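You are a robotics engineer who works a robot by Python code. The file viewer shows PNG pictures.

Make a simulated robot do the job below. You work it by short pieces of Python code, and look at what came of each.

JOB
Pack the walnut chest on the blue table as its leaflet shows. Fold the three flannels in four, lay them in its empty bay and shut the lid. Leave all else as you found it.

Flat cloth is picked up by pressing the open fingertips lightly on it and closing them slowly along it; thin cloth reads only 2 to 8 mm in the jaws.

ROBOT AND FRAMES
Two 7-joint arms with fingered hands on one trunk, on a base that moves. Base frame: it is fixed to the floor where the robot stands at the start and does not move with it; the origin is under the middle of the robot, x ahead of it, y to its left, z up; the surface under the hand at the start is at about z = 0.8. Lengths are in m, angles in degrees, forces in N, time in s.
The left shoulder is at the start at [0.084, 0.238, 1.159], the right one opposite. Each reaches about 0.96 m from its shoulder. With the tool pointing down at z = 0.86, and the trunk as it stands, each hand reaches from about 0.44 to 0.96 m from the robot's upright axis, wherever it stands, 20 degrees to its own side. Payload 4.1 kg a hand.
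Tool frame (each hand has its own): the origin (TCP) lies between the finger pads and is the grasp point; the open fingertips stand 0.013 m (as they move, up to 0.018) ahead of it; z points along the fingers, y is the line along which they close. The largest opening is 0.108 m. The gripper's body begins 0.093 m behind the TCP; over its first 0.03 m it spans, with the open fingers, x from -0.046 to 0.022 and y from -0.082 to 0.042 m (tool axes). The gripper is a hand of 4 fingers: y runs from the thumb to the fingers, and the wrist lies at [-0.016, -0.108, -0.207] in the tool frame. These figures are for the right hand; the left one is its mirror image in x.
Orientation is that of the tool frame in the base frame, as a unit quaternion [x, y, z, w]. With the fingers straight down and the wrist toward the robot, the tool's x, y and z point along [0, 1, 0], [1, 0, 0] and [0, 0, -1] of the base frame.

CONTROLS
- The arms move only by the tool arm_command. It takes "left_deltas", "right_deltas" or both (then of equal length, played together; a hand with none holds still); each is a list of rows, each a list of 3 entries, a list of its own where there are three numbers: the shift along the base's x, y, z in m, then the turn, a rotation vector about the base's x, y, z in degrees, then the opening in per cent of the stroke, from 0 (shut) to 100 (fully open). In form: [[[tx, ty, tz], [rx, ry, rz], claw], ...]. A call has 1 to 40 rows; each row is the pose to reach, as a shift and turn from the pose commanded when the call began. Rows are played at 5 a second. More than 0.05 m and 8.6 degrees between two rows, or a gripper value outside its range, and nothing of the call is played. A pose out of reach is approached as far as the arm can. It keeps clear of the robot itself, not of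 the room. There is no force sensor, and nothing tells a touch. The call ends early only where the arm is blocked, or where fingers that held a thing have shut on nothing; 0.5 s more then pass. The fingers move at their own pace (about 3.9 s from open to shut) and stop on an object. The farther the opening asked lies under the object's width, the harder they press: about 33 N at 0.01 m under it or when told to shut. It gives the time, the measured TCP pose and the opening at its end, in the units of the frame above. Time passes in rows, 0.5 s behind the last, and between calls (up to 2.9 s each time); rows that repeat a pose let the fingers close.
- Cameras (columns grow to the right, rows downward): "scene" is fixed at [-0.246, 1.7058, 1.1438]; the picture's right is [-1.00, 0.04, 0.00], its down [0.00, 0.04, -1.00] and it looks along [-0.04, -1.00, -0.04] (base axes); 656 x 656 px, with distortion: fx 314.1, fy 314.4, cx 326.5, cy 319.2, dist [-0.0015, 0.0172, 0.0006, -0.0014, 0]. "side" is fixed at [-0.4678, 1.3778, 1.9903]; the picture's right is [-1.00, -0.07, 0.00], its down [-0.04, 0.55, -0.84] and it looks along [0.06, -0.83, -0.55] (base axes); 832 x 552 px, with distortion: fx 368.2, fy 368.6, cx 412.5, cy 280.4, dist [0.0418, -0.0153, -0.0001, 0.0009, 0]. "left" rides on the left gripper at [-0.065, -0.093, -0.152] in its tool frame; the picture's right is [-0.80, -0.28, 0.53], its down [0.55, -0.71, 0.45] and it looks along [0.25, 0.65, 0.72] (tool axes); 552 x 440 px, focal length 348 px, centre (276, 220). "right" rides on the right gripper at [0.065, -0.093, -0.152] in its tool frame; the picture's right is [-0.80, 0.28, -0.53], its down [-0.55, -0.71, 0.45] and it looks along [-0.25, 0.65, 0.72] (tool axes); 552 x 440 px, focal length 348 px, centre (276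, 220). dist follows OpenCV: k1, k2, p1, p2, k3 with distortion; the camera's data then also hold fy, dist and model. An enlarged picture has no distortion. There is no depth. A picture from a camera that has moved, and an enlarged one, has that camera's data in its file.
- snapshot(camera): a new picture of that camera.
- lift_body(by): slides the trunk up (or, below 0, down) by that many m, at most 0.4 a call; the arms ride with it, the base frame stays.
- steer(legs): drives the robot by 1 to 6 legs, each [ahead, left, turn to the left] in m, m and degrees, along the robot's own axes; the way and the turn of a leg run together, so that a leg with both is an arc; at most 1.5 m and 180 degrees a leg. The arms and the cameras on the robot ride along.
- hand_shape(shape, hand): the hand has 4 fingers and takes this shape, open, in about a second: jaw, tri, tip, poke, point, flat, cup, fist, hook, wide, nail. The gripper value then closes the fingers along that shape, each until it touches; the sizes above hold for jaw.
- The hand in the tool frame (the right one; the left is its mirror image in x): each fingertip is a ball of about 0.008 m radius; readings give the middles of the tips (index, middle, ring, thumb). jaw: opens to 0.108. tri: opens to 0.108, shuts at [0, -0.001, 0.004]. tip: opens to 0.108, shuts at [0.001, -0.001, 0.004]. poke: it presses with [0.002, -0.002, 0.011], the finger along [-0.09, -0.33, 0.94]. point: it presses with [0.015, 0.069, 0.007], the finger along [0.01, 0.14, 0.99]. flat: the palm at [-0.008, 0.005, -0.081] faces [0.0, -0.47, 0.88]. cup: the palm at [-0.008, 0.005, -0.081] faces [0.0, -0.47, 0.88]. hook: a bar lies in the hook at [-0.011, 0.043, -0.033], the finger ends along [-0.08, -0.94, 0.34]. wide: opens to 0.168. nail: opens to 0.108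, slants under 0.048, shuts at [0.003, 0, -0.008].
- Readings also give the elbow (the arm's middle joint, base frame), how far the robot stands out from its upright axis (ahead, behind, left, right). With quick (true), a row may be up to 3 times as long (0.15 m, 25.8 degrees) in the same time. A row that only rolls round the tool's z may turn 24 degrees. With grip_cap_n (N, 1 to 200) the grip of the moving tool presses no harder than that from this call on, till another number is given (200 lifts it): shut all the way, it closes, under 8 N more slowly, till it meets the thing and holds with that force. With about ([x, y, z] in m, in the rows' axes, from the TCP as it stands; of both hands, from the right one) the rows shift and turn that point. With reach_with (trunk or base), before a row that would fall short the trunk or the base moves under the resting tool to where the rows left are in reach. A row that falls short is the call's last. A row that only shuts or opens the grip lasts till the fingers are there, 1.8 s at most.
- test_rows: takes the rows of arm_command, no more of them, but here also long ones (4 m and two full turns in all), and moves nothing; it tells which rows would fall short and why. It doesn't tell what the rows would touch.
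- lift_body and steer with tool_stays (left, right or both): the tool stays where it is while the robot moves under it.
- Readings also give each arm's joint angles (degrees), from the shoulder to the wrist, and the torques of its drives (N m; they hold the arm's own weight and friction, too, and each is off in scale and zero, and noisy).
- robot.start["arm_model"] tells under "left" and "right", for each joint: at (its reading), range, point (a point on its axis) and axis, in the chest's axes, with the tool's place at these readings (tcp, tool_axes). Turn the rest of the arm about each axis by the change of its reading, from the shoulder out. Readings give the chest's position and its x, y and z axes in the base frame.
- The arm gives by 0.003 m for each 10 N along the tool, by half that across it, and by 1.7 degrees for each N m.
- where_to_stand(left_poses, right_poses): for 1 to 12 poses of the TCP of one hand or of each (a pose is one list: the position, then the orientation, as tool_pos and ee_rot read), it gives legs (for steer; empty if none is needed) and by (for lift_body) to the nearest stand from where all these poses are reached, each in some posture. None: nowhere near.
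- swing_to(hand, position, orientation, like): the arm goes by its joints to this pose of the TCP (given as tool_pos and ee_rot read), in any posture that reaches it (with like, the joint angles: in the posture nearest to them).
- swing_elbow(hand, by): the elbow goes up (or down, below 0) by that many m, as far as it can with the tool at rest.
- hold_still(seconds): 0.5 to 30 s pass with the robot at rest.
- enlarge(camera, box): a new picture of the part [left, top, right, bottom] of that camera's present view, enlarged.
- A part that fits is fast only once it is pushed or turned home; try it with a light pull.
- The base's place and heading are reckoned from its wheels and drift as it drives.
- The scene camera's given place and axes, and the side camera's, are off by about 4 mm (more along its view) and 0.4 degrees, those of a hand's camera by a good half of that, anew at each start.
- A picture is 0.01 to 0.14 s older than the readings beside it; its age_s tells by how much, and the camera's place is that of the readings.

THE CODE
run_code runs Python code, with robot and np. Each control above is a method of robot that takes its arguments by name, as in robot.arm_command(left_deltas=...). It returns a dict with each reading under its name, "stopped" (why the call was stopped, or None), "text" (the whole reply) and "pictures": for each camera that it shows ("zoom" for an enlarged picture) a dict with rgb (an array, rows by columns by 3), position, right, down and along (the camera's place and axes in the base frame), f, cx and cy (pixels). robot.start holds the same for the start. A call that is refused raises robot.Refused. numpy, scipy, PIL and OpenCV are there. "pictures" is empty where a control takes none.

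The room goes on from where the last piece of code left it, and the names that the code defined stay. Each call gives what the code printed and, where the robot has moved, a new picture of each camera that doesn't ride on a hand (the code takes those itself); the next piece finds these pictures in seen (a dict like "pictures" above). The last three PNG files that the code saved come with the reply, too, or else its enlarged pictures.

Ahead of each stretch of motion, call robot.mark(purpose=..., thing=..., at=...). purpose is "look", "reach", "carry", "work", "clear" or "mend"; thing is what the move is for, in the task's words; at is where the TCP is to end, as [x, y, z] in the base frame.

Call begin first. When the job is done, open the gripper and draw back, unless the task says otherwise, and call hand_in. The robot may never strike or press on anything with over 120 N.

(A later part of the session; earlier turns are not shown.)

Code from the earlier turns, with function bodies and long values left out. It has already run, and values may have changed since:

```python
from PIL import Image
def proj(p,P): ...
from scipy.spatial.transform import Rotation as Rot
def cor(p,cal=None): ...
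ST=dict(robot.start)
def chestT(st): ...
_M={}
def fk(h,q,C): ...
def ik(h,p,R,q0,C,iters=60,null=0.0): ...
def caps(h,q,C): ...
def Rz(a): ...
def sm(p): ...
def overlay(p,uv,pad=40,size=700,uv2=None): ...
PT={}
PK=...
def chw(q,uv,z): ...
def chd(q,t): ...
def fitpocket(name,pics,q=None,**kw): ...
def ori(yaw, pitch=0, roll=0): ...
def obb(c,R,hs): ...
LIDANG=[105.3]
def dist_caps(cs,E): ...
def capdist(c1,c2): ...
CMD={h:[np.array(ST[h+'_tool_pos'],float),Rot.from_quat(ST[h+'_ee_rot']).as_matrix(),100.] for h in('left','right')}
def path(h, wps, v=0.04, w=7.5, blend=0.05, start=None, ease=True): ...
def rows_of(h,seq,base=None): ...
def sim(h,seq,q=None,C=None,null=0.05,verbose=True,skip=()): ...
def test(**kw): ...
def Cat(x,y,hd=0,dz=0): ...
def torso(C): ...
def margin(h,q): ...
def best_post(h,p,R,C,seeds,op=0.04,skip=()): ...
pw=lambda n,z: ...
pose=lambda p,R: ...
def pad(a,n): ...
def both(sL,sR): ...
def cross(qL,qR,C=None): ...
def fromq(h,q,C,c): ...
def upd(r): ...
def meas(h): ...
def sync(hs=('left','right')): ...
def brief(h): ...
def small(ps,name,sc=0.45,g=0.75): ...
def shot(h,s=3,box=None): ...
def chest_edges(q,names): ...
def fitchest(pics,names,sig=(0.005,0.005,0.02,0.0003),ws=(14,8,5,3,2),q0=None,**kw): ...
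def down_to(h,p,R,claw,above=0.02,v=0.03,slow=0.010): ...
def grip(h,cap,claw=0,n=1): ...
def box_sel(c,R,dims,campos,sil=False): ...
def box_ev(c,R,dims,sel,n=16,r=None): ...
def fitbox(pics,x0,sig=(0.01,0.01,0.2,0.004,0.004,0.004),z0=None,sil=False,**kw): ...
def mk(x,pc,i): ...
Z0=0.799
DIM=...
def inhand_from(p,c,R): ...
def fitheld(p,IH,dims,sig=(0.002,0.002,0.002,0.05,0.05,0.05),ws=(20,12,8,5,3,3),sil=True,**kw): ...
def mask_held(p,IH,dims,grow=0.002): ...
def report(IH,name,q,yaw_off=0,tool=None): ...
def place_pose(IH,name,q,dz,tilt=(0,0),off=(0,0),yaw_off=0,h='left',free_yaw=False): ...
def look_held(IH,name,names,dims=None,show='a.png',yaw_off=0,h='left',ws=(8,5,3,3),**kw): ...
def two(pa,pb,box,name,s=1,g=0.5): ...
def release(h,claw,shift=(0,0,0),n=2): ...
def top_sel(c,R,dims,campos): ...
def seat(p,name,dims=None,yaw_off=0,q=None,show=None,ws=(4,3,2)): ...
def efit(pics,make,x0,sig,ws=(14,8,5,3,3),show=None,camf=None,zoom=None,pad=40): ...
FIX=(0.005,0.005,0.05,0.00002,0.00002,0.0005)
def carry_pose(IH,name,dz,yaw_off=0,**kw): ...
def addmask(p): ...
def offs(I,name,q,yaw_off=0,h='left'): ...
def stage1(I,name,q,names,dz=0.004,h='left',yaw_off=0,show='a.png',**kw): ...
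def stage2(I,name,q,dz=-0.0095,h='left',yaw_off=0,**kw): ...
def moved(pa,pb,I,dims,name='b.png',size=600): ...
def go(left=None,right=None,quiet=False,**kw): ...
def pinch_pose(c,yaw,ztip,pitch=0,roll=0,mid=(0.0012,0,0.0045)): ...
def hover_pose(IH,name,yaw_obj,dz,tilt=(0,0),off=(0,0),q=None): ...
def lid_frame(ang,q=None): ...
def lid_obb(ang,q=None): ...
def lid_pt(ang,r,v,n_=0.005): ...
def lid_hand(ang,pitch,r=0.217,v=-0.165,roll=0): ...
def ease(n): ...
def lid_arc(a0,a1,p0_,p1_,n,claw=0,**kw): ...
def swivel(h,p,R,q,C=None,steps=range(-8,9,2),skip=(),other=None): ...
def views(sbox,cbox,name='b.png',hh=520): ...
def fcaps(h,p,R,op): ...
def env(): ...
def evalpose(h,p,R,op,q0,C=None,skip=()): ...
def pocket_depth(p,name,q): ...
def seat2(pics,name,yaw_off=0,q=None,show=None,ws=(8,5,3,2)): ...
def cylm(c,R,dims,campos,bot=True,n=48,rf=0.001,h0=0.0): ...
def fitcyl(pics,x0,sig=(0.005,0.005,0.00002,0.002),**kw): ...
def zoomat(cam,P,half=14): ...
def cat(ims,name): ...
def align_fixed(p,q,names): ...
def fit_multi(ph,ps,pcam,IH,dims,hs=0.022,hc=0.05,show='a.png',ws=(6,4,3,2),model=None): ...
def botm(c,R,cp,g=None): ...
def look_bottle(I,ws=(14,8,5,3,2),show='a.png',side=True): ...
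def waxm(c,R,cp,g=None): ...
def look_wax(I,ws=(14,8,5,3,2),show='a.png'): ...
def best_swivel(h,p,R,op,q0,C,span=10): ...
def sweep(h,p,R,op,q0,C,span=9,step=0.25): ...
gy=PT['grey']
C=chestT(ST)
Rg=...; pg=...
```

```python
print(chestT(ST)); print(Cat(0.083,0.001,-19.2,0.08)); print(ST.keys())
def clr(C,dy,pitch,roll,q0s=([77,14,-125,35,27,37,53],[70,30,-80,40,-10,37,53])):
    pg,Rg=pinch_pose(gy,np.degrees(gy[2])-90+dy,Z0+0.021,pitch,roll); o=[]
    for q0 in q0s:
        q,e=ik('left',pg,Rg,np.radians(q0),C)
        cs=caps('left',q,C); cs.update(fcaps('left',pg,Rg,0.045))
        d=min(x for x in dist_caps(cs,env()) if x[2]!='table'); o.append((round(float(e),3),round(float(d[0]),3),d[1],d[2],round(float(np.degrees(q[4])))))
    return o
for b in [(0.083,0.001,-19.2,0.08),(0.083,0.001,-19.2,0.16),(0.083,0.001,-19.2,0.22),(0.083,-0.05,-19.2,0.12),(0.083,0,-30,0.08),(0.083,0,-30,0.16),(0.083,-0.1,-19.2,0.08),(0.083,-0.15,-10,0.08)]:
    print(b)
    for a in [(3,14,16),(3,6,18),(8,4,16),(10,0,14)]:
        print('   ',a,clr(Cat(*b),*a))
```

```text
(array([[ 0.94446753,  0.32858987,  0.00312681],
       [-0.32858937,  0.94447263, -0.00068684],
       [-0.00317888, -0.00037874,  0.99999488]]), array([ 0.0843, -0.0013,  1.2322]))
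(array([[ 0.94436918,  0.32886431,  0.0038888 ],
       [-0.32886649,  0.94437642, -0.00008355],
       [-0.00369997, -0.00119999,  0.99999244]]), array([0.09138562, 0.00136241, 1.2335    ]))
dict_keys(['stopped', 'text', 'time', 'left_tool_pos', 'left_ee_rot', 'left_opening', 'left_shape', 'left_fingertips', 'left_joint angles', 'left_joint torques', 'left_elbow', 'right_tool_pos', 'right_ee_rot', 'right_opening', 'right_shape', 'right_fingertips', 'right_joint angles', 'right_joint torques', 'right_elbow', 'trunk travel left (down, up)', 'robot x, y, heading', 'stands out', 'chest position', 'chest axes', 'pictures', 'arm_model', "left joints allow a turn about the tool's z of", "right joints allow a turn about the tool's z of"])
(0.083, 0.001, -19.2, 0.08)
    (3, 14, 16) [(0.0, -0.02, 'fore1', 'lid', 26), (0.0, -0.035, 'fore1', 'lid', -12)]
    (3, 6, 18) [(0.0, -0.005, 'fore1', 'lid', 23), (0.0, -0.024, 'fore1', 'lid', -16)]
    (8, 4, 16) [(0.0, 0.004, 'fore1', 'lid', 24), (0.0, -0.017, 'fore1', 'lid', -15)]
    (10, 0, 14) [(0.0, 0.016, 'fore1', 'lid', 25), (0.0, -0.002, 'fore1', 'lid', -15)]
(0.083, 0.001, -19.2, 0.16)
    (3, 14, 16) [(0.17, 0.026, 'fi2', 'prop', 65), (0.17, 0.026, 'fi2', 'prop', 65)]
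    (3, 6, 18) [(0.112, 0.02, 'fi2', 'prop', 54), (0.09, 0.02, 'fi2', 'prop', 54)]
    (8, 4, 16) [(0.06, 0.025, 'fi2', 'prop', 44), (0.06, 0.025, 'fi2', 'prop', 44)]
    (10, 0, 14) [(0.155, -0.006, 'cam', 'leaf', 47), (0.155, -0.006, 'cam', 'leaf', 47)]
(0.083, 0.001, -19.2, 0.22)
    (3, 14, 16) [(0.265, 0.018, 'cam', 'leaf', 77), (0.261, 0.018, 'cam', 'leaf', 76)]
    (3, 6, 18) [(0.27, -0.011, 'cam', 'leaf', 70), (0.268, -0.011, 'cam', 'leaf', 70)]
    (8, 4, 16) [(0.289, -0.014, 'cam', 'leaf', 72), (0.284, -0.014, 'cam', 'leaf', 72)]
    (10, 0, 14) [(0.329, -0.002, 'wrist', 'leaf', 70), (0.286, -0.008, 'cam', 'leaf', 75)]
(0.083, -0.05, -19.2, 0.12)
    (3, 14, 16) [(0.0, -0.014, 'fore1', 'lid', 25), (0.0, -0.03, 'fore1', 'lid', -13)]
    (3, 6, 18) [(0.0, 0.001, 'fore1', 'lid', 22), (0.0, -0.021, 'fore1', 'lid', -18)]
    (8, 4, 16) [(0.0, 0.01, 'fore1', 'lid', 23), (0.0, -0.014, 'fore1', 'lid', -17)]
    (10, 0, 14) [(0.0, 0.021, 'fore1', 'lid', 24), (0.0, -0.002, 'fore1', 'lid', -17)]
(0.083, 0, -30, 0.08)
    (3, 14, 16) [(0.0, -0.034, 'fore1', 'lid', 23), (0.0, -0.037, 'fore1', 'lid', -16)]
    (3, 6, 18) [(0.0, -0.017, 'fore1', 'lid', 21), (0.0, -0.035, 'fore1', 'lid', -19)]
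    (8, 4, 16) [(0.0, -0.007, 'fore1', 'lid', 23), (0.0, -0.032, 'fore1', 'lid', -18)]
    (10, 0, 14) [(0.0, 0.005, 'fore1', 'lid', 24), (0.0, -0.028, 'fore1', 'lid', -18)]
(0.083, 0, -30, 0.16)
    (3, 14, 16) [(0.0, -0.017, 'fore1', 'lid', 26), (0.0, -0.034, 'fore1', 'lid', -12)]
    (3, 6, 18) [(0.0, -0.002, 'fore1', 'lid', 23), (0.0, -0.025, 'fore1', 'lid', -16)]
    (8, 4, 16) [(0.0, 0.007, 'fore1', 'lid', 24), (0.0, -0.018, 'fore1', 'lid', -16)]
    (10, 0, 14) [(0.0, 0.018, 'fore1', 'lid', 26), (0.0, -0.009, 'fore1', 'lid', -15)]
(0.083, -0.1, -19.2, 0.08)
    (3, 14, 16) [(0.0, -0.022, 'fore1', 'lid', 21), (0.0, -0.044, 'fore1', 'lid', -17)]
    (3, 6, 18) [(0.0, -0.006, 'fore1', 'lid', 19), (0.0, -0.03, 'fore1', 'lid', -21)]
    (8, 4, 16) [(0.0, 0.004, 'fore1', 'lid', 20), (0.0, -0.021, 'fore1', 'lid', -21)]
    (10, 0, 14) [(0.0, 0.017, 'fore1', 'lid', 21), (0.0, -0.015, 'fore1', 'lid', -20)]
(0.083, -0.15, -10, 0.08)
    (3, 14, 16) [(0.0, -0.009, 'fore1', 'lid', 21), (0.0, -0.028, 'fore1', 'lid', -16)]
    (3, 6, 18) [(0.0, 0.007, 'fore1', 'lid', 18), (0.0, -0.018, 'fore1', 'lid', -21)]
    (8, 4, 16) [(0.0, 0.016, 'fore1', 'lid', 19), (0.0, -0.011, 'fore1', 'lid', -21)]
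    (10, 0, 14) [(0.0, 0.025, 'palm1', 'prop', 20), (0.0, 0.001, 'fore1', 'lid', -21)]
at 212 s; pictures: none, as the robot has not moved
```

```python
C=chestT(ST); print(np.degrees(_M['left'][5]).round(0).T)
qn=np.radians(ST['left_joint angles'])
for a in [(3,14,16),(3,18,22),(8,18,14),(10,0,14),(12,-4,14),(12,-8,12)]:
    pg,Rg=pinch_pose(gy,np.degrees(gy[2])-90+a[0],Z0+0.021,a[1],a[2]); print(a)
    for q0 in (qn,np.radians([77,14,-125,35,27,37,53]),np.radians([77,14,-125,35,-153,-37,-127]),np.radians([77,14,-125,35,207-10,-37,-127])):
        q,e=ik('left',pg,Rg,q0,C,iters=80,null=0.1); print('  ',np.degrees(q).round(0),round(e,3))
        sweep('left',pg,Rg,0.045,q0,C)
```

```text
[[ -66.  -23. -147.    2. -164. -115. -172.]
 [ 170.  147.  147.  144.  164.  115.  172.]]
(3, 14, 16)
   [  73.   13. -112.   29.    7.   39.   61.] 0.0
    z1.16 j5=50 -0.001 lid | z1.14 j5=28 -0.016 lid | z1.11 j5=7 -0.026 lid | z1.09 j5=-13 -0.029 lid | z1.08 j5=-33 -0.027 lid | z1.08 j5=-54 -0.024 lid | z1.08 j5=-74 -0.020 lid
   [  71.   13. -106.   26.   -1.   40.   63.] 0.0
    z1.17 j5=59 0.007 lid | z1.16 j5=42 -0.007 lid | z1.13 j5=20 -0.021 lid | z1.11 j5=0 -0.028 lid | z1.09 j5=-21 -0.029 lid | z1.08 j5=-41 -0.026 lid | z1.08 j5=-62 -0.023 lid | z1.08 j5=-82 -0.019 lid
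   [  84.    4. -135.   18. -151.  -46. -110.] 0.0
    z1.16 j5=-139 0.024 wall | z1.16 j5=-139 0.024 wall | z1.16 j5=-139 0.024 wall | z1.16 j5=-139 0.024 wall | z1.16 j5=-151 0.025 wall | z1.17 j5=-162 0.025 wall | z1.17 j5=-162 0.025 wall | z1.17 j5=-162 0.025 wall | z1.17 j5=-162 0.025 wall
   [ 68.  15. -63.  44. 111. -41. -77.] 0.0
    z1.16 j5=162 0.023 wall | z1.16 j5=162 0.023 wall | z1.16 j5=153 0.022 wall | z1.14 j5=131 0.020 wall | z1.11 j5=110 0.019 wall | z1.07 j5=90 0.018 wall | z1.05 j5=73 0.018 wall | z1.04 j5=56 0.019 wall | z1.05 j5=39 0.021 wall
(3, 18, 22)
   [  72.   18. -109.   40.   15.   31.   45.] 0.0
    z1.19 j5=76 0.015 lid | z1.17 j5=59 0.002 lid | z1.14 j5=37 -0.013 lid | z1.12 j5=15 -0.022 lid | z1.09 j5=-6 -0.025 lid | z1.07 j5=-27 -0.028 lid | z1.06 j5=-48 -0.028 lid | z1.05 j5=-68 -0.026 lid
   [  70.   17. -104.   37.    7.   33.   49.] 0.0
    z1.19 j5=71 0.011 lid | z1.16 j5=50 -0.004 lid | z1.13 j5=28 -0.018 lid | z1.11 j5=6 -0.023 lid | z1.08 j5=-14 -0.026 lid | z1.07 j5=-35 -0.028 lid | z1.06 j5=-56 -0.027 lid | z1.05 j5=-76 -0.025 lid
   [  85.    8. -131.   27. -145.  -41. -125.] 0.0
    z1.17 j5=-127 0.018 wall | z1.17 j5=-127 0.018 wall | z1.17 j5=-127 0.018 wall | z1.17 j5=-127 0.018 wall | z1.18 j5=-144 0.022 wall | z1.17 j5=-162 0.028 wall | z1.17 j5=-162 0.028 wall | z1.17 j5=-162 0.028 wall | z1.17 j5=-162 0.028 wall
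   [ 64.  18. -62.  51. 110. -35. -82.] 0.0
    z1.16 j5=162 0.027 lid | z1.16 j5=162 0.027 lid | z1.15 j5=153 0.027 lid | z1.12 j5=131 0.028 lid | z1.09 j5=110 0.030 wall | z1.05 j5=91 0.029 wall | z1.03 j5=74 0.029 wall | z1.02 j5=58 0.030 prop | z1.03 j5=42 0.030 prop
(8, 18, 14)
   [  73.   16. -111.   35.   15.   34.   58.] 0.0
    z1.17 j5=58 0.001 lid | z1.14 j5=36 -0.012 lid | z1.12 j5=14 -0.022 lid | z1.09 j5=-6 -0.028 lid | z1.08 j5=-27 -0.030 lid | z1.07 j5=-48 -0.029 lid | z1.07 j5=-68 -0.026 lid
   [  71.   15. -105.   32.    5.   36.   62.] 0.0
    z1.18 j5=69 0.009 lid | z1.16 j5=48 -0.005 lid | z1.13 j5=26 -0.017 lid | z1.11 j5=4 -0.025 lid | z1.09 j5=-16 -0.029 lid | z1.07 j5=-37 -0.030 lid | z1.07 j5=-57 -0.028 lid | z1.06 j5=-77 -0.025 lid
   [  84.    6. -132.   21. -147.  -43. -112.] 0.0
    z1.16 j5=-132 0.018 wall | z1.16 j5=-132 0.018 wall | z1.16 j5=-132 0.018 wall | z1.16 j5=-132 0.018 wall | z1.17 j5=-147 0.020 wall | z1.17 j5=-162 0.024 wall | z1.17 j5=-162 0.024 wall | z1.17 j5=-162 0.024 wall | z1.17 j5=-162 0.024 wall
   [ 66.  16. -62.  47. 111. -38. -73.] 0.0
    z1.16 j5=162 0.027 wall | z1.16 j5=162 0.027 wall | z1.15 j5=153 0.026 wall | z1.13 j5=132 0.024 wall | z1.10 j5=110 0.022 wall | z1.06 j5=91 0.022 wall | z1.04 j5=73 0.022 wall | z1.03 j5=57 0.023 wall | z1.04 j5=41 0.024 wall
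(10, 0, 14)
   [ 75.  14. -82.  50.  95. -35. -40.] 0.0
    z1.21 j5=162 -0.030 leaf | z1.21 j5=160 -0.032 leaf | z1.20 j5=137 -0.043 leaf | z1.18 j5=115 -0.040 leaf | z1.14 j5=95 -0.035 leaf | z1.10 j5=77 -0.036 leaf | z1.07 j5=62 -0.041 leaf | z1.05 j5=46 -0.044 leaf | z1.05 j5=30 -0.039 leaf
   [  77.   11. -110.   27.  -23.   34.   95.] 0.0
    z1.18 j5=20 0.015 lid | z1.16 j5=-1 0.004 lid | z1.14 j5=-22 -0.001 lid | z1.12 j5=-43 -0.002 lid | z1.11 j5=-64 -0.002 lid | z1.10 j5=-84 -0.000 lid | z1.09 j5=-104 0.003 lid
   [  92.   -1. -146.   27. -159.  -33.  -86.] 0.003
no ik
   [ 79.  14. -91.  50. 106. -31. -42.] 0.0
    z1.21 j5=162 -0.030 leaf | z1.21 j5=162 -0.030 leaf | z1.20 j5=149 -0.039 leaf | z1.19 j5=127 -0.044 leaf | z1.16 j5=105 -0.037 leaf | z1.12 j5=86 -0.035 leaf | z1.08 j5=70 -0.038 leaf | z1.06 j5=54 -0.043 leaf | z1.05 j5=39 -0.042 leaf
(12, -4, 14)
   [ 76.  13. -85.  50.  90. -37. -32.] 0.0
    z1.21 j5=162 -0.041 leaf | z1.21 j5=154 -0.044 leaf | z1.20 j5=132 -0.040 leaf | z1.18 j5=110 -0.042 leaf | z1.15 j5=90 -0.042 leaf | z1.10 j5=73 -0.042 leaf | z1.07 j5=57 -0.041 leaf | z1.06 j5=42 -0.041 leaf | z1.06 j5=26 -0.043 leaf
   [  78.    9. -110.   24.  -31.   36.  104.] 0.0
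    z1.18 j5=12 0.010 leaf | z1.16 j5=-9 0.008 leaf | z1.14 j5=-31 0.008 leaf | z1.13 j5=-51 0.007 leaf | z1.12 j5=-72 0.007 leaf | z1.11 j5=-92 0.007 leaf | z1.10 j5=-112 0.007 leaf
   [  93.   -3. -146.   27. -163.  -32.  -76.] 0.049
no ik
   [ 81.  13. -96.  49. 103. -31. -34.] 0.0
    z1.21 j5=162 -0.041 leaf | z1.21 j5=162 -0.041 leaf | z1.21 j5=146 -0.043 leaf | z1.20 j5=124 -0.041 leaf | z1.17 j5=103 -0.042 leaf | z1.13 j5=84 -0.042 leaf | z1.09 j5=68 -0.042 leaf | z1.06 j5=52 -0.040 leaf | z1.05 j5=36 -0.042 leaf
(12, -8, 12)
   [ 76.   8. -81.  41.  91. -43. -36.] 0.0
    z1.19 j5=162 -0.036 leaf | z1.19 j5=154 -0.039 leaf | z1.19 j5=133 -0.043 leaf | z1.17 j5=111 -0.041 leaf | z1.14 j5=90 -0.040 leaf | z1.11 j5=72 -0.040 leaf | z1.09 j5=55 -0.042 leaf | z1.08 j5=39 -0.043 leaf | z1.10 j5=22 -0.039 leaf
   [  78.    2. -117.   10.  -25.   45.  104.] 0.001
    z1.14 j5=-4 0.007 leaf | z1.12 j5=-24 0.007 leaf | z1.11 j5=-35 0.007 leaf | z1.11 j5=-28 0.007 leaf
   [  89.   -7. -146.   16. -163.  -42.  -67.] 0.135
no ik
   [ 81.   8. -92.  41. 103. -39. -37.] 0.0
    z1.19 j5=162 -0.036 leaf | z1.19 j5=162 -0.036 leaf | z1.19 j5=146 -0.043 leaf | z1.19 j5=124 -0.042 leaf | z1.16 j5=103 -0.040 leaf | z1.13 j5=84 -0.040 leaf | z1.10 j5=66 -0.041 leaf | z1.08 j5=49 -0.043 leaf | z1.09 j5=33 -0.043 leaf
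at 212 s; pictures: none, as the robot has not moved
```

```python
def trace(h,seq,q=None,C=None,null=0.05,every=1):
    C=C or chestT(ST); q=np.radians(ST[h+'_joint angles']) if q is None else q; E=env()
    for i,(p,R,c) in enumerate(seq):
        q,e=ik(h,p,R,q,C,iters=15,null=null); cs=caps(h,q,C); cs.update(fcaps(h,p,R,c*0.00108)); d=min(x for x in dist_caps(cs,E) if x[2]!='table')
        _,_,P,A=fk(h,q,C)
        if i%every==0 or i==len(seq)-1: print(i,p.round(3),np.degrees(q).round(0),'fore',A[4].round(2),'j7',A[6].round(2),'elb',P[3].round(2),round(d[0],3),d[1:],round(e,3))
    return q
pg,Rg=pinch_pose(gy,np.degrees(gy[2])-90+3,Z0+0.021,18,20)
W=[((0.655,0.0,0.945),ori(-55,6,10),42),((0.68,-0.15,0.925),ori(-65,8,14),42),((0.765,-0.23,0.88),ori(-70,10,18),42),((0.795,-0.295,0.87),ori(-85,12,18),42),(pg+[0,0,0.04],Rg,42),(pg,Rg,42)]
trace('left',path('left',W))
```

```text
0 [0.646 0.119 0.922] [ 46.  87. -81. 140.  16. -48.  66.] fore [-0.02  0.9   0.43] j7 [-0.54  0.36  0.76] elb [0.47 0.5  1.24] 0.051 ('fr', 'lid') 0.0
1 [0.648 0.093 0.927] [ 48.  84. -81. 139.  18. -50.  64.] fore [0.02 0.92 0.39] j7 [-0.53  0.39  0.75] elb [0.49 0.49 1.23] 0.05 ('fr', 'lid') 0.0
2 [0.651 0.055 0.934] [ 51.  79. -81. 139.  19. -52.  63.] fore [0.08 0.94 0.34] j7 [-0.52  0.43  0.74] elb [0.51 0.47 1.21] 0.048 ('fr', 'lid') 0.0
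3 [0.654 0.017 0.94 ] [ 54.  74. -81. 137.  21. -53.  61.] fore [0.13 0.95 0.3 ] j7 [-0.5   0.47  0.73] elb [0.53 0.44 1.2 ] 0.045 ('fr', 'lid') 0.0
4 [ 0.659 -0.021  0.941] [ 57.  69. -81. 135.  21. -55.  60.] fore [0.17 0.95 0.27] j7 [-0.49  0.5   0.72] elb [0.55 0.41 1.19] 0.04 ('fr', 'lid') 0.0
5 [ 0.665 -0.059  0.937] [ 59.  63. -82. 131.  22. -55.  58.] fore [0.2  0.95 0.25] j7 [-0.48  0.52  0.71] elb [0.57 0.38 1.18] 0.044 ('fr', 'lid') 0.0
6 [ 0.671 -0.097  0.932] [ 61.  57. -82. 127.  22. -55.  56.] fore [0.22 0.95 0.23] j7 [-0.47  0.54  0.7 ] elb [0.59 0.35 1.17] 0.053 ('th', 'rightw') 0.0
7 [ 0.68  -0.133  0.926] [ 62.  52. -83. 122.  22. -54.  54.] fore [0.22 0.95 0.23] j7 [-0.46  0.56  0.69] elb [0.6  0.31 1.16] 0.059 ('fi2', 'leaf') 0.0
8 [ 0.697 -0.164  0.916] [ 63.  48. -83. 115.  23. -51.  51.] fore [0.19 0.95 0.24] j7 [-0.45  0.58  0.68] elb [0.6  0.29 1.15] 0.032 ('fi2', 'leaf') 0.0
9 [ 0.722 -0.189  0.903] [ 64.  44. -84. 107.  23. -47.  48.] fore [0.13 0.95 0.27] j7 [-0.45  0.59  0.67] elb [0.61 0.26 1.14] 0.016 ('palm1', 'leaf') 0.0
10 [ 0.747 -0.214  0.889] [ 65.  40. -84.  99.  24. -42.  44.] fore [0.06 0.95 0.3 ] j7 [-0.45  0.61  0.66] elb [0.61 0.23 1.13] 0.015 ('palm1', 'leaf') 0.0
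11 [ 0.768 -0.241  0.88 ] [ 66.  36. -86.  91.  28. -34.  39.] fore [-0.01  0.94  0.33] j7 [-0.41  0.64  0.64] elb [0.61 0.21 1.13] 0.023 ('palm1', 'leaf') 0.0
12 [ 0.784 -0.27   0.874] [ 70.  33. -89.  83.  35. -24.  31.] fore [-0.07  0.92  0.39] j7 [-0.34  0.7   0.63] elb [0.61 0.18 1.15] 0.03 ('palm1', 'leaf') 0.0
13 [ 0.793 -0.292  0.87 ] [ 75.  30. -97.  76.  47. -13.  22.] fore [-0.13  0.87  0.48] j7 [-0.25  0.75  0.62] elb [0.62 0.15 1.17] 0.036 ('fi2', 'prop') 0.0
14 [ 0.797 -0.304  0.868] [  83.   27. -111.   71.   60.    3.   16.] fore [-0.19  0.76  0.62] j7 [-0.16  0.79  0.59] elb [0.62 0.12 1.2 ] 0.035 ('fi2', 'prop') 0.0
15 [ 0.799 -0.311  0.865] [  87.   23. -125.   64.   59.   19.   23.] fore [-0.29  0.63  0.72] j7 [-0.07  0.82  0.56] elb [0.61 0.08 1.22] 0.016 ('fore1', 'lid') 0.0
16 [ 0.8   -0.316  0.852] [  84.   19. -129.   54.   52.   29.   29.] fore [-0.38  0.58  0.72] j7 [-0.    0.84  0.55] elb [0.6  0.07 1.19] -0.002 ('fore1', 'lid') 0.0
17 [ 0.8   -0.318  0.834] [  80.   17. -128.   47.   45.   33.   33.] fore [-0.44  0.56  0.7 ] j7 [0.02 0.84 0.54] elb [0.6  0.07 1.16] -0.009 ('fore1', 'lid') 0.0
18 [ 0.8   -0.318  0.824] [  78.   16. -125.   43.   40.   33.   36.] fore [-0.46  0.57  0.68] j7 [0.02 0.84 0.54] elb [0.59 0.07 1.15] -0.012 ('fore1', 'lid') 0.0
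at 212 s; pictures: none, as the robot has not moved
```

```python
import time
C=chestT(ST); E0=env(); qn=np.radians(ST['left_joint angles'])
Esub={k:v for k,v in E0.items() if k in('lid','wall','leaf','prop','rightw','back','front','table')}; print(E0.keys())
def build(x):
    pg,Rg=pinch_pose(gy,np.degrees(gy[2])-90+x[18],Z0+0.021,x[19],x[20])
    W=[(x[6*i:6*i+3],ori(*x[6*i+3:6*i+6]),42) for i in range(3)]+[(pg+[0,0,0.042],Rg,42),(pg,Rg,42)]
    return W
def score(x,verbose=False,nulls=(0.05,)):
    W=build(x); P=[CMD['left']]+W; cost=0
    for null in nulls:
        q=qn.copy(); dm=9; j6=-99
        for a,b in zip(P[:-1],P[1:]):
            rv=Rot.from_matrix(b[1]@a[1].T).as_rotvec(); n=max(2,int(np.linalg.norm(b[0]-a[0])/0.035)+1)
            for s in np.linspace(0,1,n+1)[1:]:
                p=a[0]+s*(b[0]-a[0]); R=Rot.from_rotvec(rv*s).as_matrix()@a[1]
                q,e=ik('left',p,R,q,C,iters=6,null=null); cs=caps('left',q,C); cs.update(fcaps('left',p,R,0.045))
                d=min(x_[0] for x_ in dist_caps(cs,Esub) if x_[2]!='table' ); dm=min(dm,d); j6=max(j6,np.degrees(q[5]))
                cost+=max(0,0.025-d)**2*1e4+max(0,np.degrees(q[5])+25)**2*0.01+e*100+max(0,10-margin('left',q))*0.1
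            cost+=np.linalg.norm(b[0]-a[0])*1+np.linalg.norm(rv)*0.3
        if verbose: print(dm,j6,np.degrees(q).round(0))
    cost+=max(0,abs(x[18]-2)-4)+max(0,x[19]-20)+max(0,x[20]-22)
    return cost
x0=np.array([0.665,-0.02,0.945,-75,0,0, 0.70,-0.17,0.93,-95,0,5, 0.775,-0.24,0.89,-102,10,12, 3,14,16.])
sg=np.array([0.01,0.015,0.01,6,4,4]*3+[1,2,2])
t=time.time(); best=score(x0,True); print(best,time.time()-t); rng=np.random.default_rng(0); xb=x0.copy(); n=0
while time.time()-t<50:
    x=xb+sg*rng.normal(size=21)*(rng.random(21)<0.3); s=score(x); n+=1
    if s<best: best,xb=s,x
print(n,best,xb.round(3)); score(xb,True)
```

```text
dict_keys(['back', 'front', 'leftw', 'rightw', 'div', 'lid', 'tab', 'wall', 'table', 'shelf', 'leaf', 'prop', 'tray', 'sidewall'])
-0.0029796853980880375 -28.966163803781413 [ 67.  15. -63.  44. 109. -41. -76.]
22.353485660576023 0.08961963653564453
946 1.5372305710032892 [  0.686  -0.101   0.915 -89.038   4.504   8.296   0.675  -0.129   0.885 -86.021  -4.329  12.108   0.797  -0.237   0.867 -92.097  -4.501  14.68    4.496
  16.867  18.541]
0.024436746933074675 -24.723287024360037 [ 66.  17. -63.  49. 111. -36. -77.]
at 212 s; pictures: none, as the robot has not moved
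```

```python
pg,Rg=pinch_pose(gy,np.degrees(gy[2])-90+4,Z0+0.021,16,18)
WG=[((0.672,-0.075,0.925),ori(-86,3,8),42),((0.695,-0.155,0.895),ori(-88,-4,12),42,0.035),((0.785,-0.225,0.872),ori(-92,-4,14),42,0.03)]
seq=path('left',WG); q=trace('left',seq)
seq2=path('left',[(pg+[0,0,0.04],Rg,42,0.03),(pg,Rg,42,0.01)],start=seq[-1]); trace('left',seq2,q)
test(left=seq+seq2)
```

```text
0 [0.646 0.119 0.92 ] [ 46.  87. -81. 139.  17. -47.  64.] fore [-0.02  0.9   0.43] j7 [-0.52  0.37  0.77] elb [0.47 0.5  1.24] 0.05 ('fr', 'lid') 0.0
1 [0.65  0.093 0.921] [ 49.  84. -82. 138.  20. -45.  59.] fore [-0.    0.91  0.41] j7 [-0.49  0.42  0.77] elb [0.49 0.49 1.23] 0.046 ('fr', 'lid') 0.0
2 [0.655 0.056 0.922] [ 54.  80. -83. 135.  26. -43.  52.] fore [0.02 0.92 0.38] j7 [-0.42  0.49  0.76] elb [0.51 0.47 1.23] 0.041 ('fr', 'lid') 0.0
3 [0.66  0.019 0.923] [ 58.  76. -85. 132.  31. -40.  45.] fore [0.04 0.93 0.37] j7 [-0.35  0.54  0.76] elb [0.53 0.44 1.22] 0.036 ('fr', 'lid') 0.0
4 [ 0.664 -0.018  0.924] [ 63.  71. -87. 129.  38. -36.  37.] fore [0.06 0.93 0.37] j7 [-0.28  0.58  0.76] elb [0.56 0.41 1.22] 0.032 ('fr', 'lid') 0.0
5 [ 0.67  -0.055  0.924] [ 68.  67. -90. 125.  46. -33.  29.] fore [0.07 0.92 0.38] j7 [-0.2   0.61  0.76] elb [0.58 0.38 1.23] 0.038 ('th', 'rightw') 0.0
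6 [ 0.677 -0.089  0.918] [ 72.  61. -92. 120.  50. -33.  24.] fore [0.09 0.92 0.38] j7 [-0.17  0.61  0.77] elb [0.59 0.34 1.23] 0.039 ('th', 'rightw') 0.0
7 [ 0.685 -0.121  0.908] [ 73.  55. -92. 116.  52. -36.  23.] fore [0.12 0.92 0.37] j7 [-0.17  0.58  0.8 ] elb [0.61 0.31 1.22] 0.05 ('flange', 'lid') 0.0
8 [ 0.698 -0.149  0.897] [ 75.  50. -92. 110.  53. -38.  21.] fore [0.12 0.92 0.37] j7 [-0.19  0.55  0.81] elb [0.62 0.27 1.21] 0.043 ('fi2', 'leaf') 0.0
9 [ 0.716 -0.171  0.89 ] [ 76.  45. -92. 104.  56. -37.  17.] fore [0.08 0.92 0.38] j7 [-0.19  0.54  0.82] elb [0.62 0.24 1.21] 0.024 ('palm1', 'leaf') 0.0
10 [ 0.739 -0.189  0.884] [ 77.  42. -93.  98.  61. -35.  11.] fore [0.03 0.92 0.39] j7 [-0.19  0.54  0.82] elb [0.62 0.22 1.21] 0.021 ('palm1', 'leaf') 0.0
11 [ 0.762 -0.207  0.878] [ 78.  38. -93.  91.  67. -34.   5.] fore [-0.03  0.92  0.4 ] j7 [-0.19  0.55  0.82] elb [0.62 0.19 1.21] 0.033 ('palm1', 'leaf') 0.0
12 [ 0.779 -0.22   0.874] [ 78.  36. -93.  85.  72. -33.  -1.] fore [-0.08  0.92  0.39] j7 [-0.18  0.55  0.81] elb [0.62 0.17 1.2 ] 0.043 ('palm1', 'leaf') 0.0
13 [ 0.785 -0.225  0.872] [ 78.  34. -92.  83.  74. -33.  -4.] fore [-0.1   0.92  0.38] j7 [-0.18  0.55  0.81] elb [0.62 0.17 1.2 ] 0.047 ('palm1', 'leaf') 0.0
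0 [ 0.786 -0.232  0.871] [ 77.  34. -91.  82.  75. -32.  -7.] fore [-0.11  0.92  0.37] j7 [-0.17  0.58  0.8 ] elb [0.62 0.17 1.19] 0.047 ('palm1', 'leaf') 0.0
1 [ 0.789 -0.249  0.87 ] [ 76.  32. -89.  79.  80. -29. -16.] fore [-0.15  0.93  0.35] j7 [-0.14  0.63  0.76] elb [0.62 0.16 1.18] 0.049 ('palm1', 'leaf') 0.0
2 [ 0.793 -0.274  0.868] [ 74.  30. -84.  73.  91. -28. -33.] fore [-0.21  0.93  0.29] j7 [-0.09  0.71  0.7 ] elb [0.62 0.15 1.17] 0.038 ('fi2', 'prop') 0.0
3 [ 0.797 -0.298  0.865] [ 71.  26. -75.  65. 102. -31. -53.] fore [-0.31  0.93  0.2 ] j7 [-0.04  0.78  0.63] elb [0.61 0.13 1.14] 0.031 ('wrist', 'leaf') 0.0
4 [ 0.8   -0.313  0.86 ] [ 68.  22. -67.  58. 106. -35. -65.] fore [-0.39  0.91  0.14] j7 [0.   0.81 0.59] elb [0.6  0.11 1.12] 0.025 ('wrist', 'leaf') 0.0
5 [ 0.801 -0.318  0.852] [ 67.  19. -64.  54. 107. -37. -70.] fore [-0.44  0.89  0.12] j7 [0.01 0.82 0.57] elb [0.59 0.1  1.11] 0.023 ('wrist', 'wall') 0.0
6 [ 0.801 -0.318  0.842] [ 66.  18. -62.  52. 106. -38. -72.] fore [-0.45  0.88  0.12] j7 [0.01 0.82 0.57] elb [0.59 0.1  1.1 ] 0.023 ('wrist', 'leaf') 0.0
7 [ 0.801 -0.318  0.833] [ 65.  17. -61.  51. 105. -39. -73.] fore [-0.47  0.87  0.13] j7 [0.01 0.82 0.57] elb [0.58 0.09 1.1 ] 0.024 ('wrist', 'wall') 0.0
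8 [ 0.801 -0.318  0.826] [ 64.  16. -59.  49. 105. -39. -75.] fore [-0.49  0.86  0.13] j7 [0.01 0.82 0.57] elb [0.58 0.09 1.09] 0.024 ('wrist', 'wall') 0.0
9 [ 0.801 -0.318  0.824] [ 64.  16. -58.  49. 104. -40. -75.] fore [-0.5   0.86  0.13] j7 [0.01 0.82 0.57] elb [0.58 0.09 1.09] 0.024 ('wrist', 'wall') 0.0
every row is in reach
left fingertips at the last pose, as now bent (base frame): [[0.792, -0.347, 0.828], [0.799, -0.299, 0.872], [0.814, -0.297, 0.885], [0.814, -0.29, 0.814]]
at 212 s; pictures: scene, side
```

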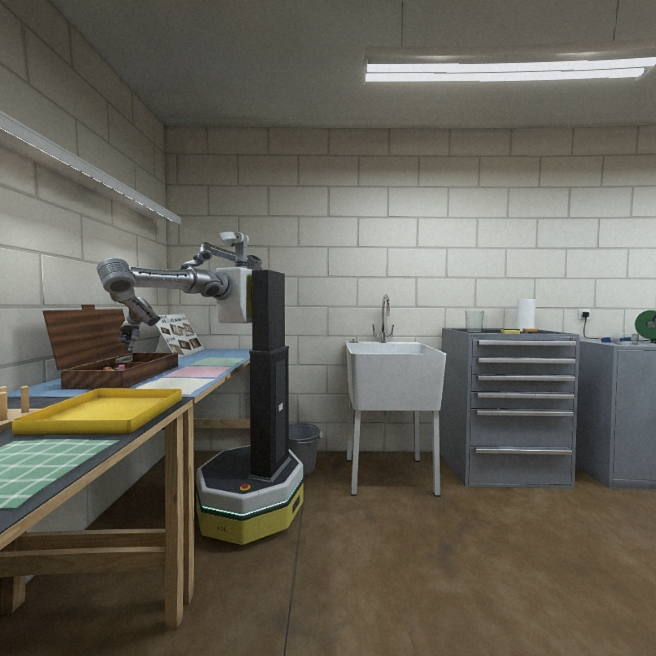

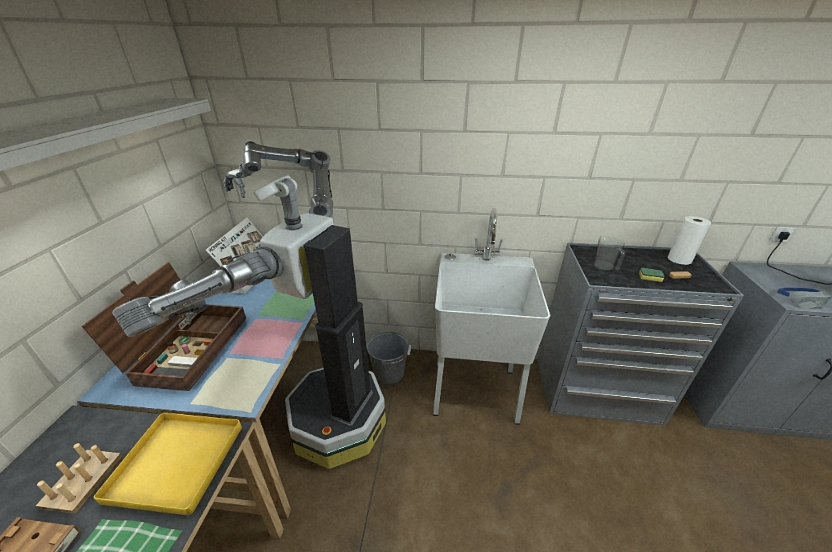

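```python
robot.mark(purpose='reach',thing='grey cube',at=pg.round(3).tolist())
r=go(left=seq)
p=shot('left'); x=fitbox([p],PT['grey'],sig=FIX,sil=True,ws=(14,8,5,3))
pc=cor(p); c=np.array([x[0],x[1],Z0]); P=box_ev(c,Rz(x[2]),x[3:6],box_sel(c,Rz(x[2]),x[3:6],pc['position'],True),n=24)[0]
Image.fromarray(overlay(p,proj(pc,P),pad=120,size=800)).save('a.png'); small([p],'b.png',0.5)
```

```text
left t 215.8 pos [ 0.7846 -0.226   0.8728] err mm [-0.4 -1.   0.8] deg [-0.09  0.04  0.23] open 0.0469 q [ 82.  35. -98.  84.  74. -29.   1.] elb [0.626, 0.164, 1.22] trunk 1.233
xy [ 0.803  -0.3193] yaw -17.41 dims [0.036  0.03   0.0303] {'n': 48, 'med': 0.25, 'inl': 0.98}
at 216 s; pictures: scene, side, a.png, b.png
```

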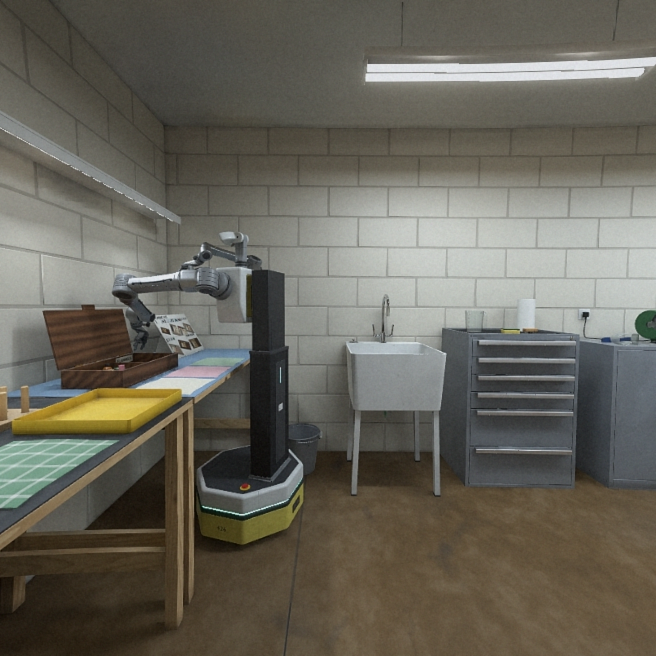

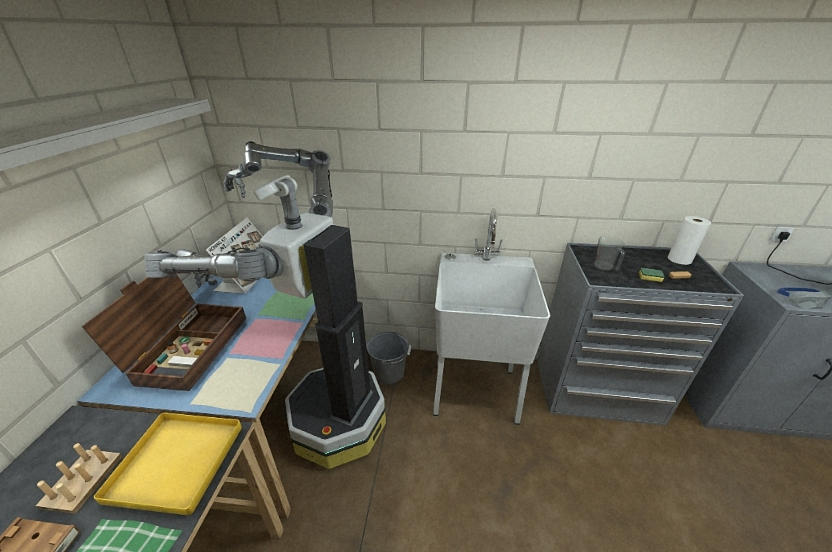

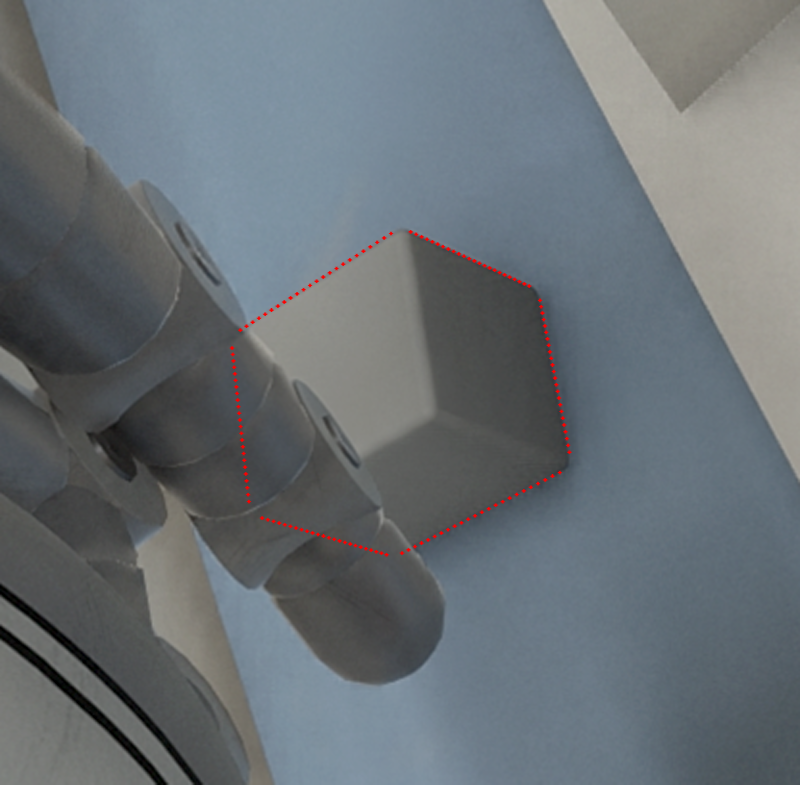

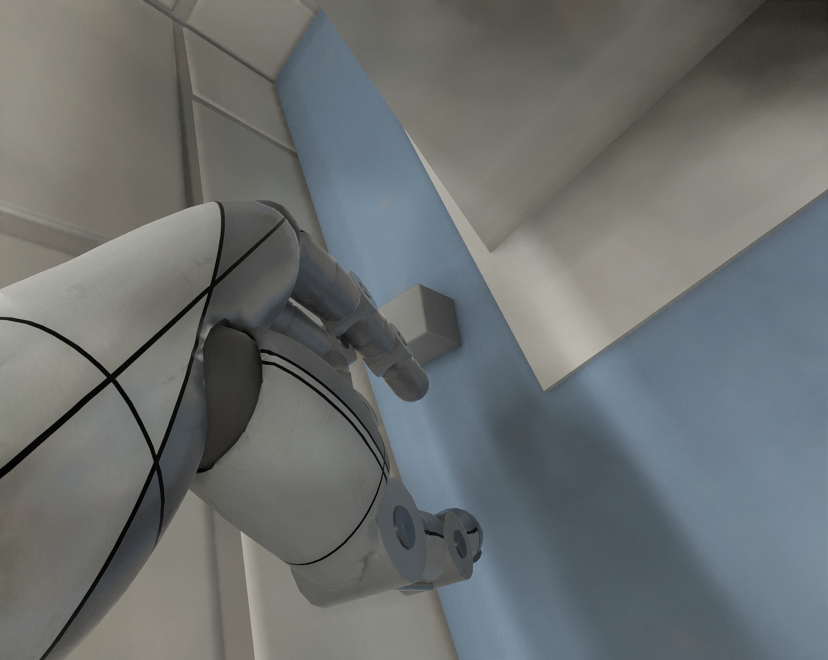

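```python
PT['grey']=x; gy=x
pg,Rg=pinch_pose(gy,np.degrees(gy[2])-90+4,Z0+0.021,16,18)
sync(('left',))
seq2=path('left',[((0.797,-0.29,0.865),ori(-101,5,15),42,0.03),(pg+[0,0,0.03],Rg,42,0.03),(pg,Rg,42,0.01)]); trace('left',seq2)
print()
seq3=path('left',[(pg+[0,0,0.036],Rg,42,0.03),(pg,Rg,42,0.01)]); trace('left',seq3)
```

```text
0 [ 0.786 -0.234  0.872] [ 81.  34. -96.  82.  78. -28.  -5.] fore [-0.11  0.89  0.44] j7 [-0.17  0.57  0.8 ] elb [0.62 0.16 1.21] 0.046 ('palm1', 'leaf') 0.0
1 [ 0.79  -0.254  0.869] [ 80.  31. -94.  77.  86. -27. -17.] fore [-0.15  0.9   0.4 ] j7 [-0.13  0.62  0.77] elb [0.62 0.14 1.2 ] 0.046 ('fi2', 'prop') 0.0
2 [ 0.795 -0.281  0.865] [ 77.  28. -87.  70.  97. -28. -35.] fore [-0.22  0.92  0.32] j7 [-0.08  0.68  0.72] elb [0.62 0.13 1.18] 0.032 ('wrist', 'leaf') 0.0
3 [ 0.799 -0.302  0.86 ] [ 72.  24. -77.  63. 104. -31. -53.] fore [-0.31  0.92  0.23] j7 [-0.03  0.75  0.66] elb [0.61 0.11 1.15] 0.02 ('wrist', 'leaf') 0.0
4 [ 0.8   -0.313  0.852] [ 69.  21. -69.  57. 107. -34. -65.] fore [-0.39  0.91  0.17] j7 [-0.01  0.8   0.6 ] elb [0.6  0.11 1.12] 0.021 ('wrist', 'leaf') 0.0
5 [ 0.801 -0.318  0.843] [ 67.  19. -65.  54. 108. -36. -71.] fore [-0.43  0.89  0.15] j7 [0.   0.82 0.57] elb [0.59 0.1  1.11] 0.023 ('wrist', 'leaf') 0.0
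6 [ 0.801 -0.318  0.833] [ 66.  18. -63.  52. 107. -37. -72.] fore [-0.45  0.88  0.15] j7 [0.   0.82 0.57] elb [0.59 0.09 1.1 ] 0.024 ('wrist', 'leaf') 0.0
7 [ 0.801 -0.318  0.826] [ 65.  17. -62.  51. 106. -37. -74.] fore [-0.47  0.87  0.15] j7 [0.   0.82 0.57] elb [0.58 0.09 1.09] 0.025 ('wrist', 'leaf') 0.0
8 [ 0.801 -0.318  0.824] [ 64.  17. -61.  50. 105. -38. -74.] fore [-0.48  0.87  0.14] j7 [0.   0.82 0.57] elb [0.58 0.09 1.09] 0.025 ('wrist', 'wall') 0.0

0 [ 0.786 -0.232  0.872] [ 80.  34. -96.  82.  76. -28.  -4.] fore [-0.1   0.89  0.44] j7 [-0.18  0.57  0.8 ] elb [0.63 0.16 1.21] 0.047 ('palm1', 'leaf') 0.0
1 [ 0.789 -0.248  0.87 ] [ 79.  33. -94.  80.  81. -26. -12.] fore [-0.13  0.9   0.41] j7 [-0.15  0.63  0.76] elb [0.62 0.15 1.2 ] 0.049 ('palm1', 'leaf') 0.0
2 [ 0.793 -0.271  0.866] [ 77.  30. -89.  74.  92. -24. -29.] fore [-0.18  0.92  0.36] j7 [-0.1  0.7  0.7] elb [0.62 0.14 1.18] 0.039 ('fi2', 'prop') 0.0
3 [ 0.797 -0.295  0.863] [ 72.  27. -79.  67. 102. -28. -49.] fore [-0.28  0.93  0.25] j7 [-0.05  0.77  0.64] elb [0.61 0.13 1.15] 0.032 ('wrist', 'leaf') 0.0
4 [ 0.8   -0.311  0.858] [ 69.  23. -70.  60. 107. -33. -63.] fore [-0.37  0.91  0.17] j7 [-0.01  0.81  0.59] elb [0.6  0.11 1.13] 0.024 ('wrist', 'leaf') 0.0
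5 [ 0.801 -0.317  0.85 ] [ 67.  20. -66.  55. 108. -35. -69.] fore [-0.42  0.9   0.14] j7 [0.   0.82 0.57] elb [0.59 0.1  1.11] 0.023 ('wrist', 'leaf') 0.0
6 [ 0.801 -0.318  0.841] [ 66.  19. -64.  54. 107. -36. -71.] fore [-0.44  0.89  0.14] j7 [0.   0.82 0.57] elb [0.59 0.1  1.11] 0.023 ('wrist', 'leaf') 0.0
7 [ 0.801 -0.318  0.832] [ 65.  18. -63.  52. 106. -37. -72.] fore [-0.46  0.88  0.14] j7 [0.   0.82 0.57] elb [0.58 0.09 1.1 ] 0.024 ('wrist', 'leaf') 0.0
8 [ 0.801 -0.318  0.826] [ 65.  17. -61.  51. 106. -38. -74.] fore [-0.47  0.87  0.14] j7 [0.   0.82 0.57] elb [0.58 0.09 1.09] 0.025 ('wrist', 'wall') 0.0
9 [ 0.801 -0.318  0.824] [ 64.  17. -60.  50. 105. -38. -74.] fore [-0.48  0.87  0.14] j7 [0.   0.82 0.57] elb [0.58 0.09 1.09] 0.025 ('wrist', 'wall') 0.0
at 216 s; pictures: none, as the robot has not moved
```

```python
s=path('left',[(pg+[0,0.003,0.034],Rg,42,0.03)])
r=go(left=s)
ok=(not r['stopped']) and ST['left_joint angles'][5]<-10
if ok:
    sim('left',path('left',[(pg,Rg,42,0.01)]))
    p=shot('left'); x=fitbox([p],PT['grey'],sig=FIX,sil=True,ws=(8,5,3))
    pc=cor(p); c=np.array([x[0],x[1],Z0]); P=box_ev(c,Rz(x[2]),x[3:6],box_sel(c,Rz(x[2]),x[3:6],pc['position'],True),n=24)[0]
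    Image.fromarray(overlay(p,proj(pc,P),pad=150,size=800)).save('a.png')
```

```text
left t 218.0 pos [ 0.8011 -0.3142  0.8573] err mm [ 0.2  0.4 -0.4] deg [-0.04 -0.15 -0.12] open 0.0468 q [ 69.  23. -70.  59. 110. -33. -67.] elb [0.6, 0.116, 1.127] trunk 1.234
left 6 rows ikerr 0.0 q [ 64.  17. -61.  50. 105. -38. -74.] elbow [0.58 0.09 1.09] {'lid': (0.034, 'fore1', 0), 'wall': (0.024, 'wrist', 0), 'table': (0.006, 'th', 5), 'leaf': (0.024, 'wrist', 2), 'prop': (0.025, 'fi2', 5)}
xy [ 0.8035 -0.3199] yaw -17.7 dims [0.036  0.03   0.0299] {'n': 75, 'med': 0.14, 'inl': 1.0}
at 218 s; pictures: scene, side, a.png
```

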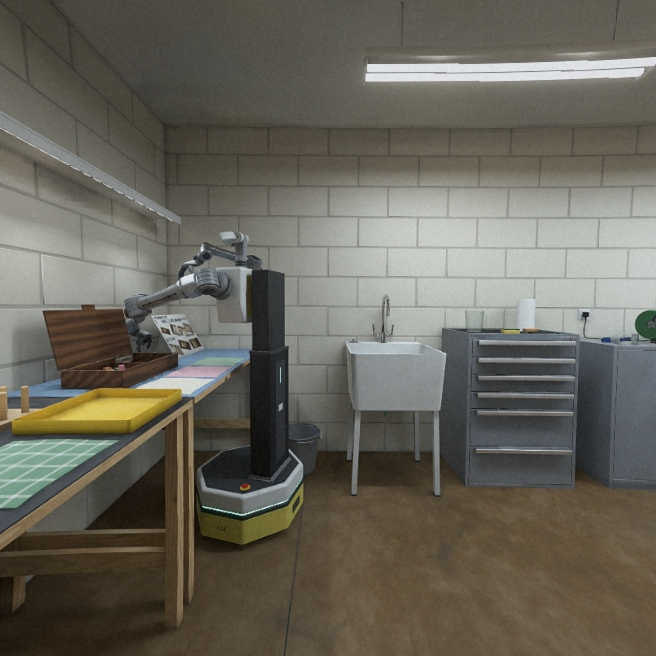

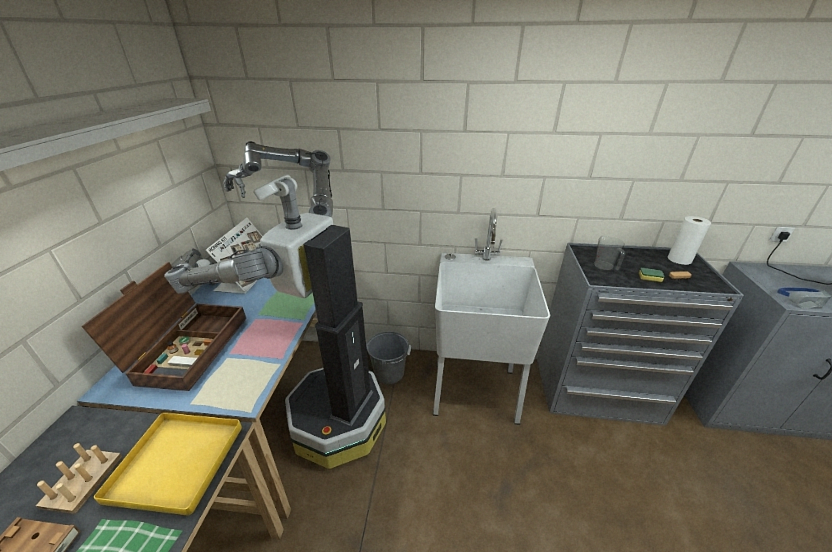

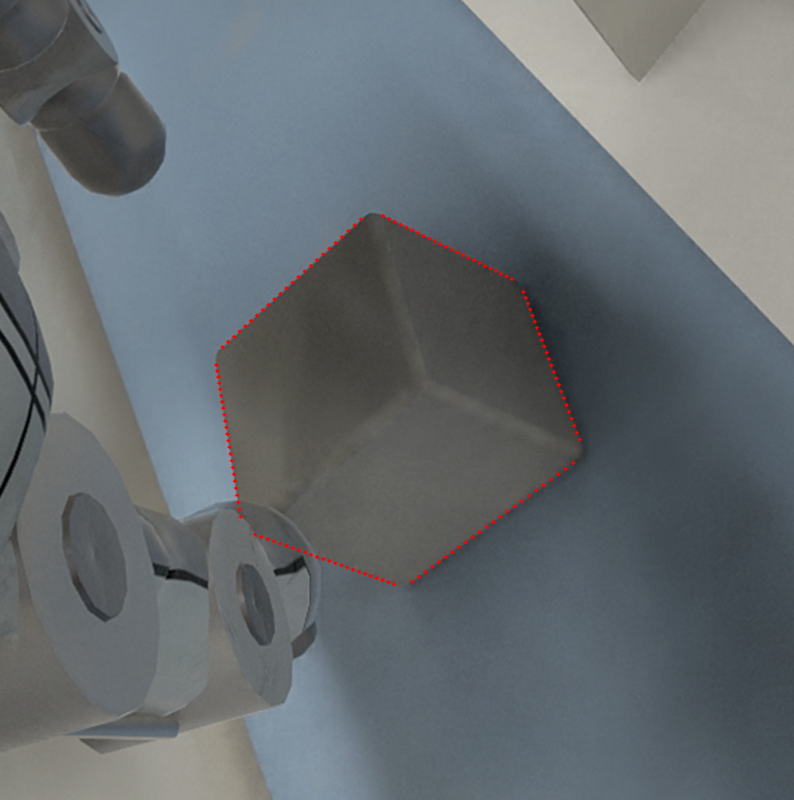

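```python
PT['grey']=x; gy=x
pg,Rg=pinch_pose(gy,np.degrees(gy[2])-90+3,Z0+0.020,13.5,18)
sync(('left',)); s=path('left',[(pg,Rg,42,0.01)]); sim('left',s)
r=go(left=s); assert not r['stopped']
r=grip('left',9)
p=shot('left'); IH=inhand_from(p,np.array([gy[0],gy[1],Z0]),Rz(gy[2])); IH=fitheld(p,IH,DIM['grey'],ws=(25,14,8,5,3))
pc=cor(p); tp,TR=p['tool']; c,R=tp+TR@IH[0],TR@IH[1]; print(c,np.degrees(Rot.from_matrix(R).as_rotvec()))
P=box_ev(c,R,DIM['grey'],box_sel(c,R,DIM['grey'],pc['position'],True),n=24)[0]
Image.fromarray(overlay(p,proj(pc,P),pad=150,size=800)).save('a.png')
```

```text
left 6 rows ikerr 0.0 q [ 66.  16. -62.  49. 104. -39. -73.] elbow [0.58 0.08 1.1 ] {'lid': (0.035, 'fore1', 0), 'wall': (0.024, 'wrist', 0), 'table': (0.006, 'th', 5), 'leaf': (0.017, 'wrist', 5), 'prop': (0.024, 'fi2', 5)}
left t 219.5 pos [ 0.8018 -0.3181  0.8222] err mm [ 0.5  0.2 -0.6] deg [-0.3   0.16 -0.22] open 0.0468 q [ 67.  18. -67.  50. 110. -36. -73.] elb [0.586, 0.089, 1.109] trunk 1.234
left t 221.2 pos [ 0.802  -0.3182  0.8228] err mm [0.7 0.1 0. ] deg [-0.33  0.06 -0.09] open 0.0244 q [ 67.  18. -68.  50. 110. -36. -73.] elb [0.586, 0.089, 1.109] trunk 1.234
held shift mm [ 1.4 -1.1  3.7] deg [-2.17 -0.39  0.34] {'n': 57, 'med': 0.14, 'inl': 0.96}
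[ 0.80555863 -0.32110788  0.79577525] [ -1.90243672   0.49833793 -18.77246378]
at 221 s; pictures: scene, side, a.png
```

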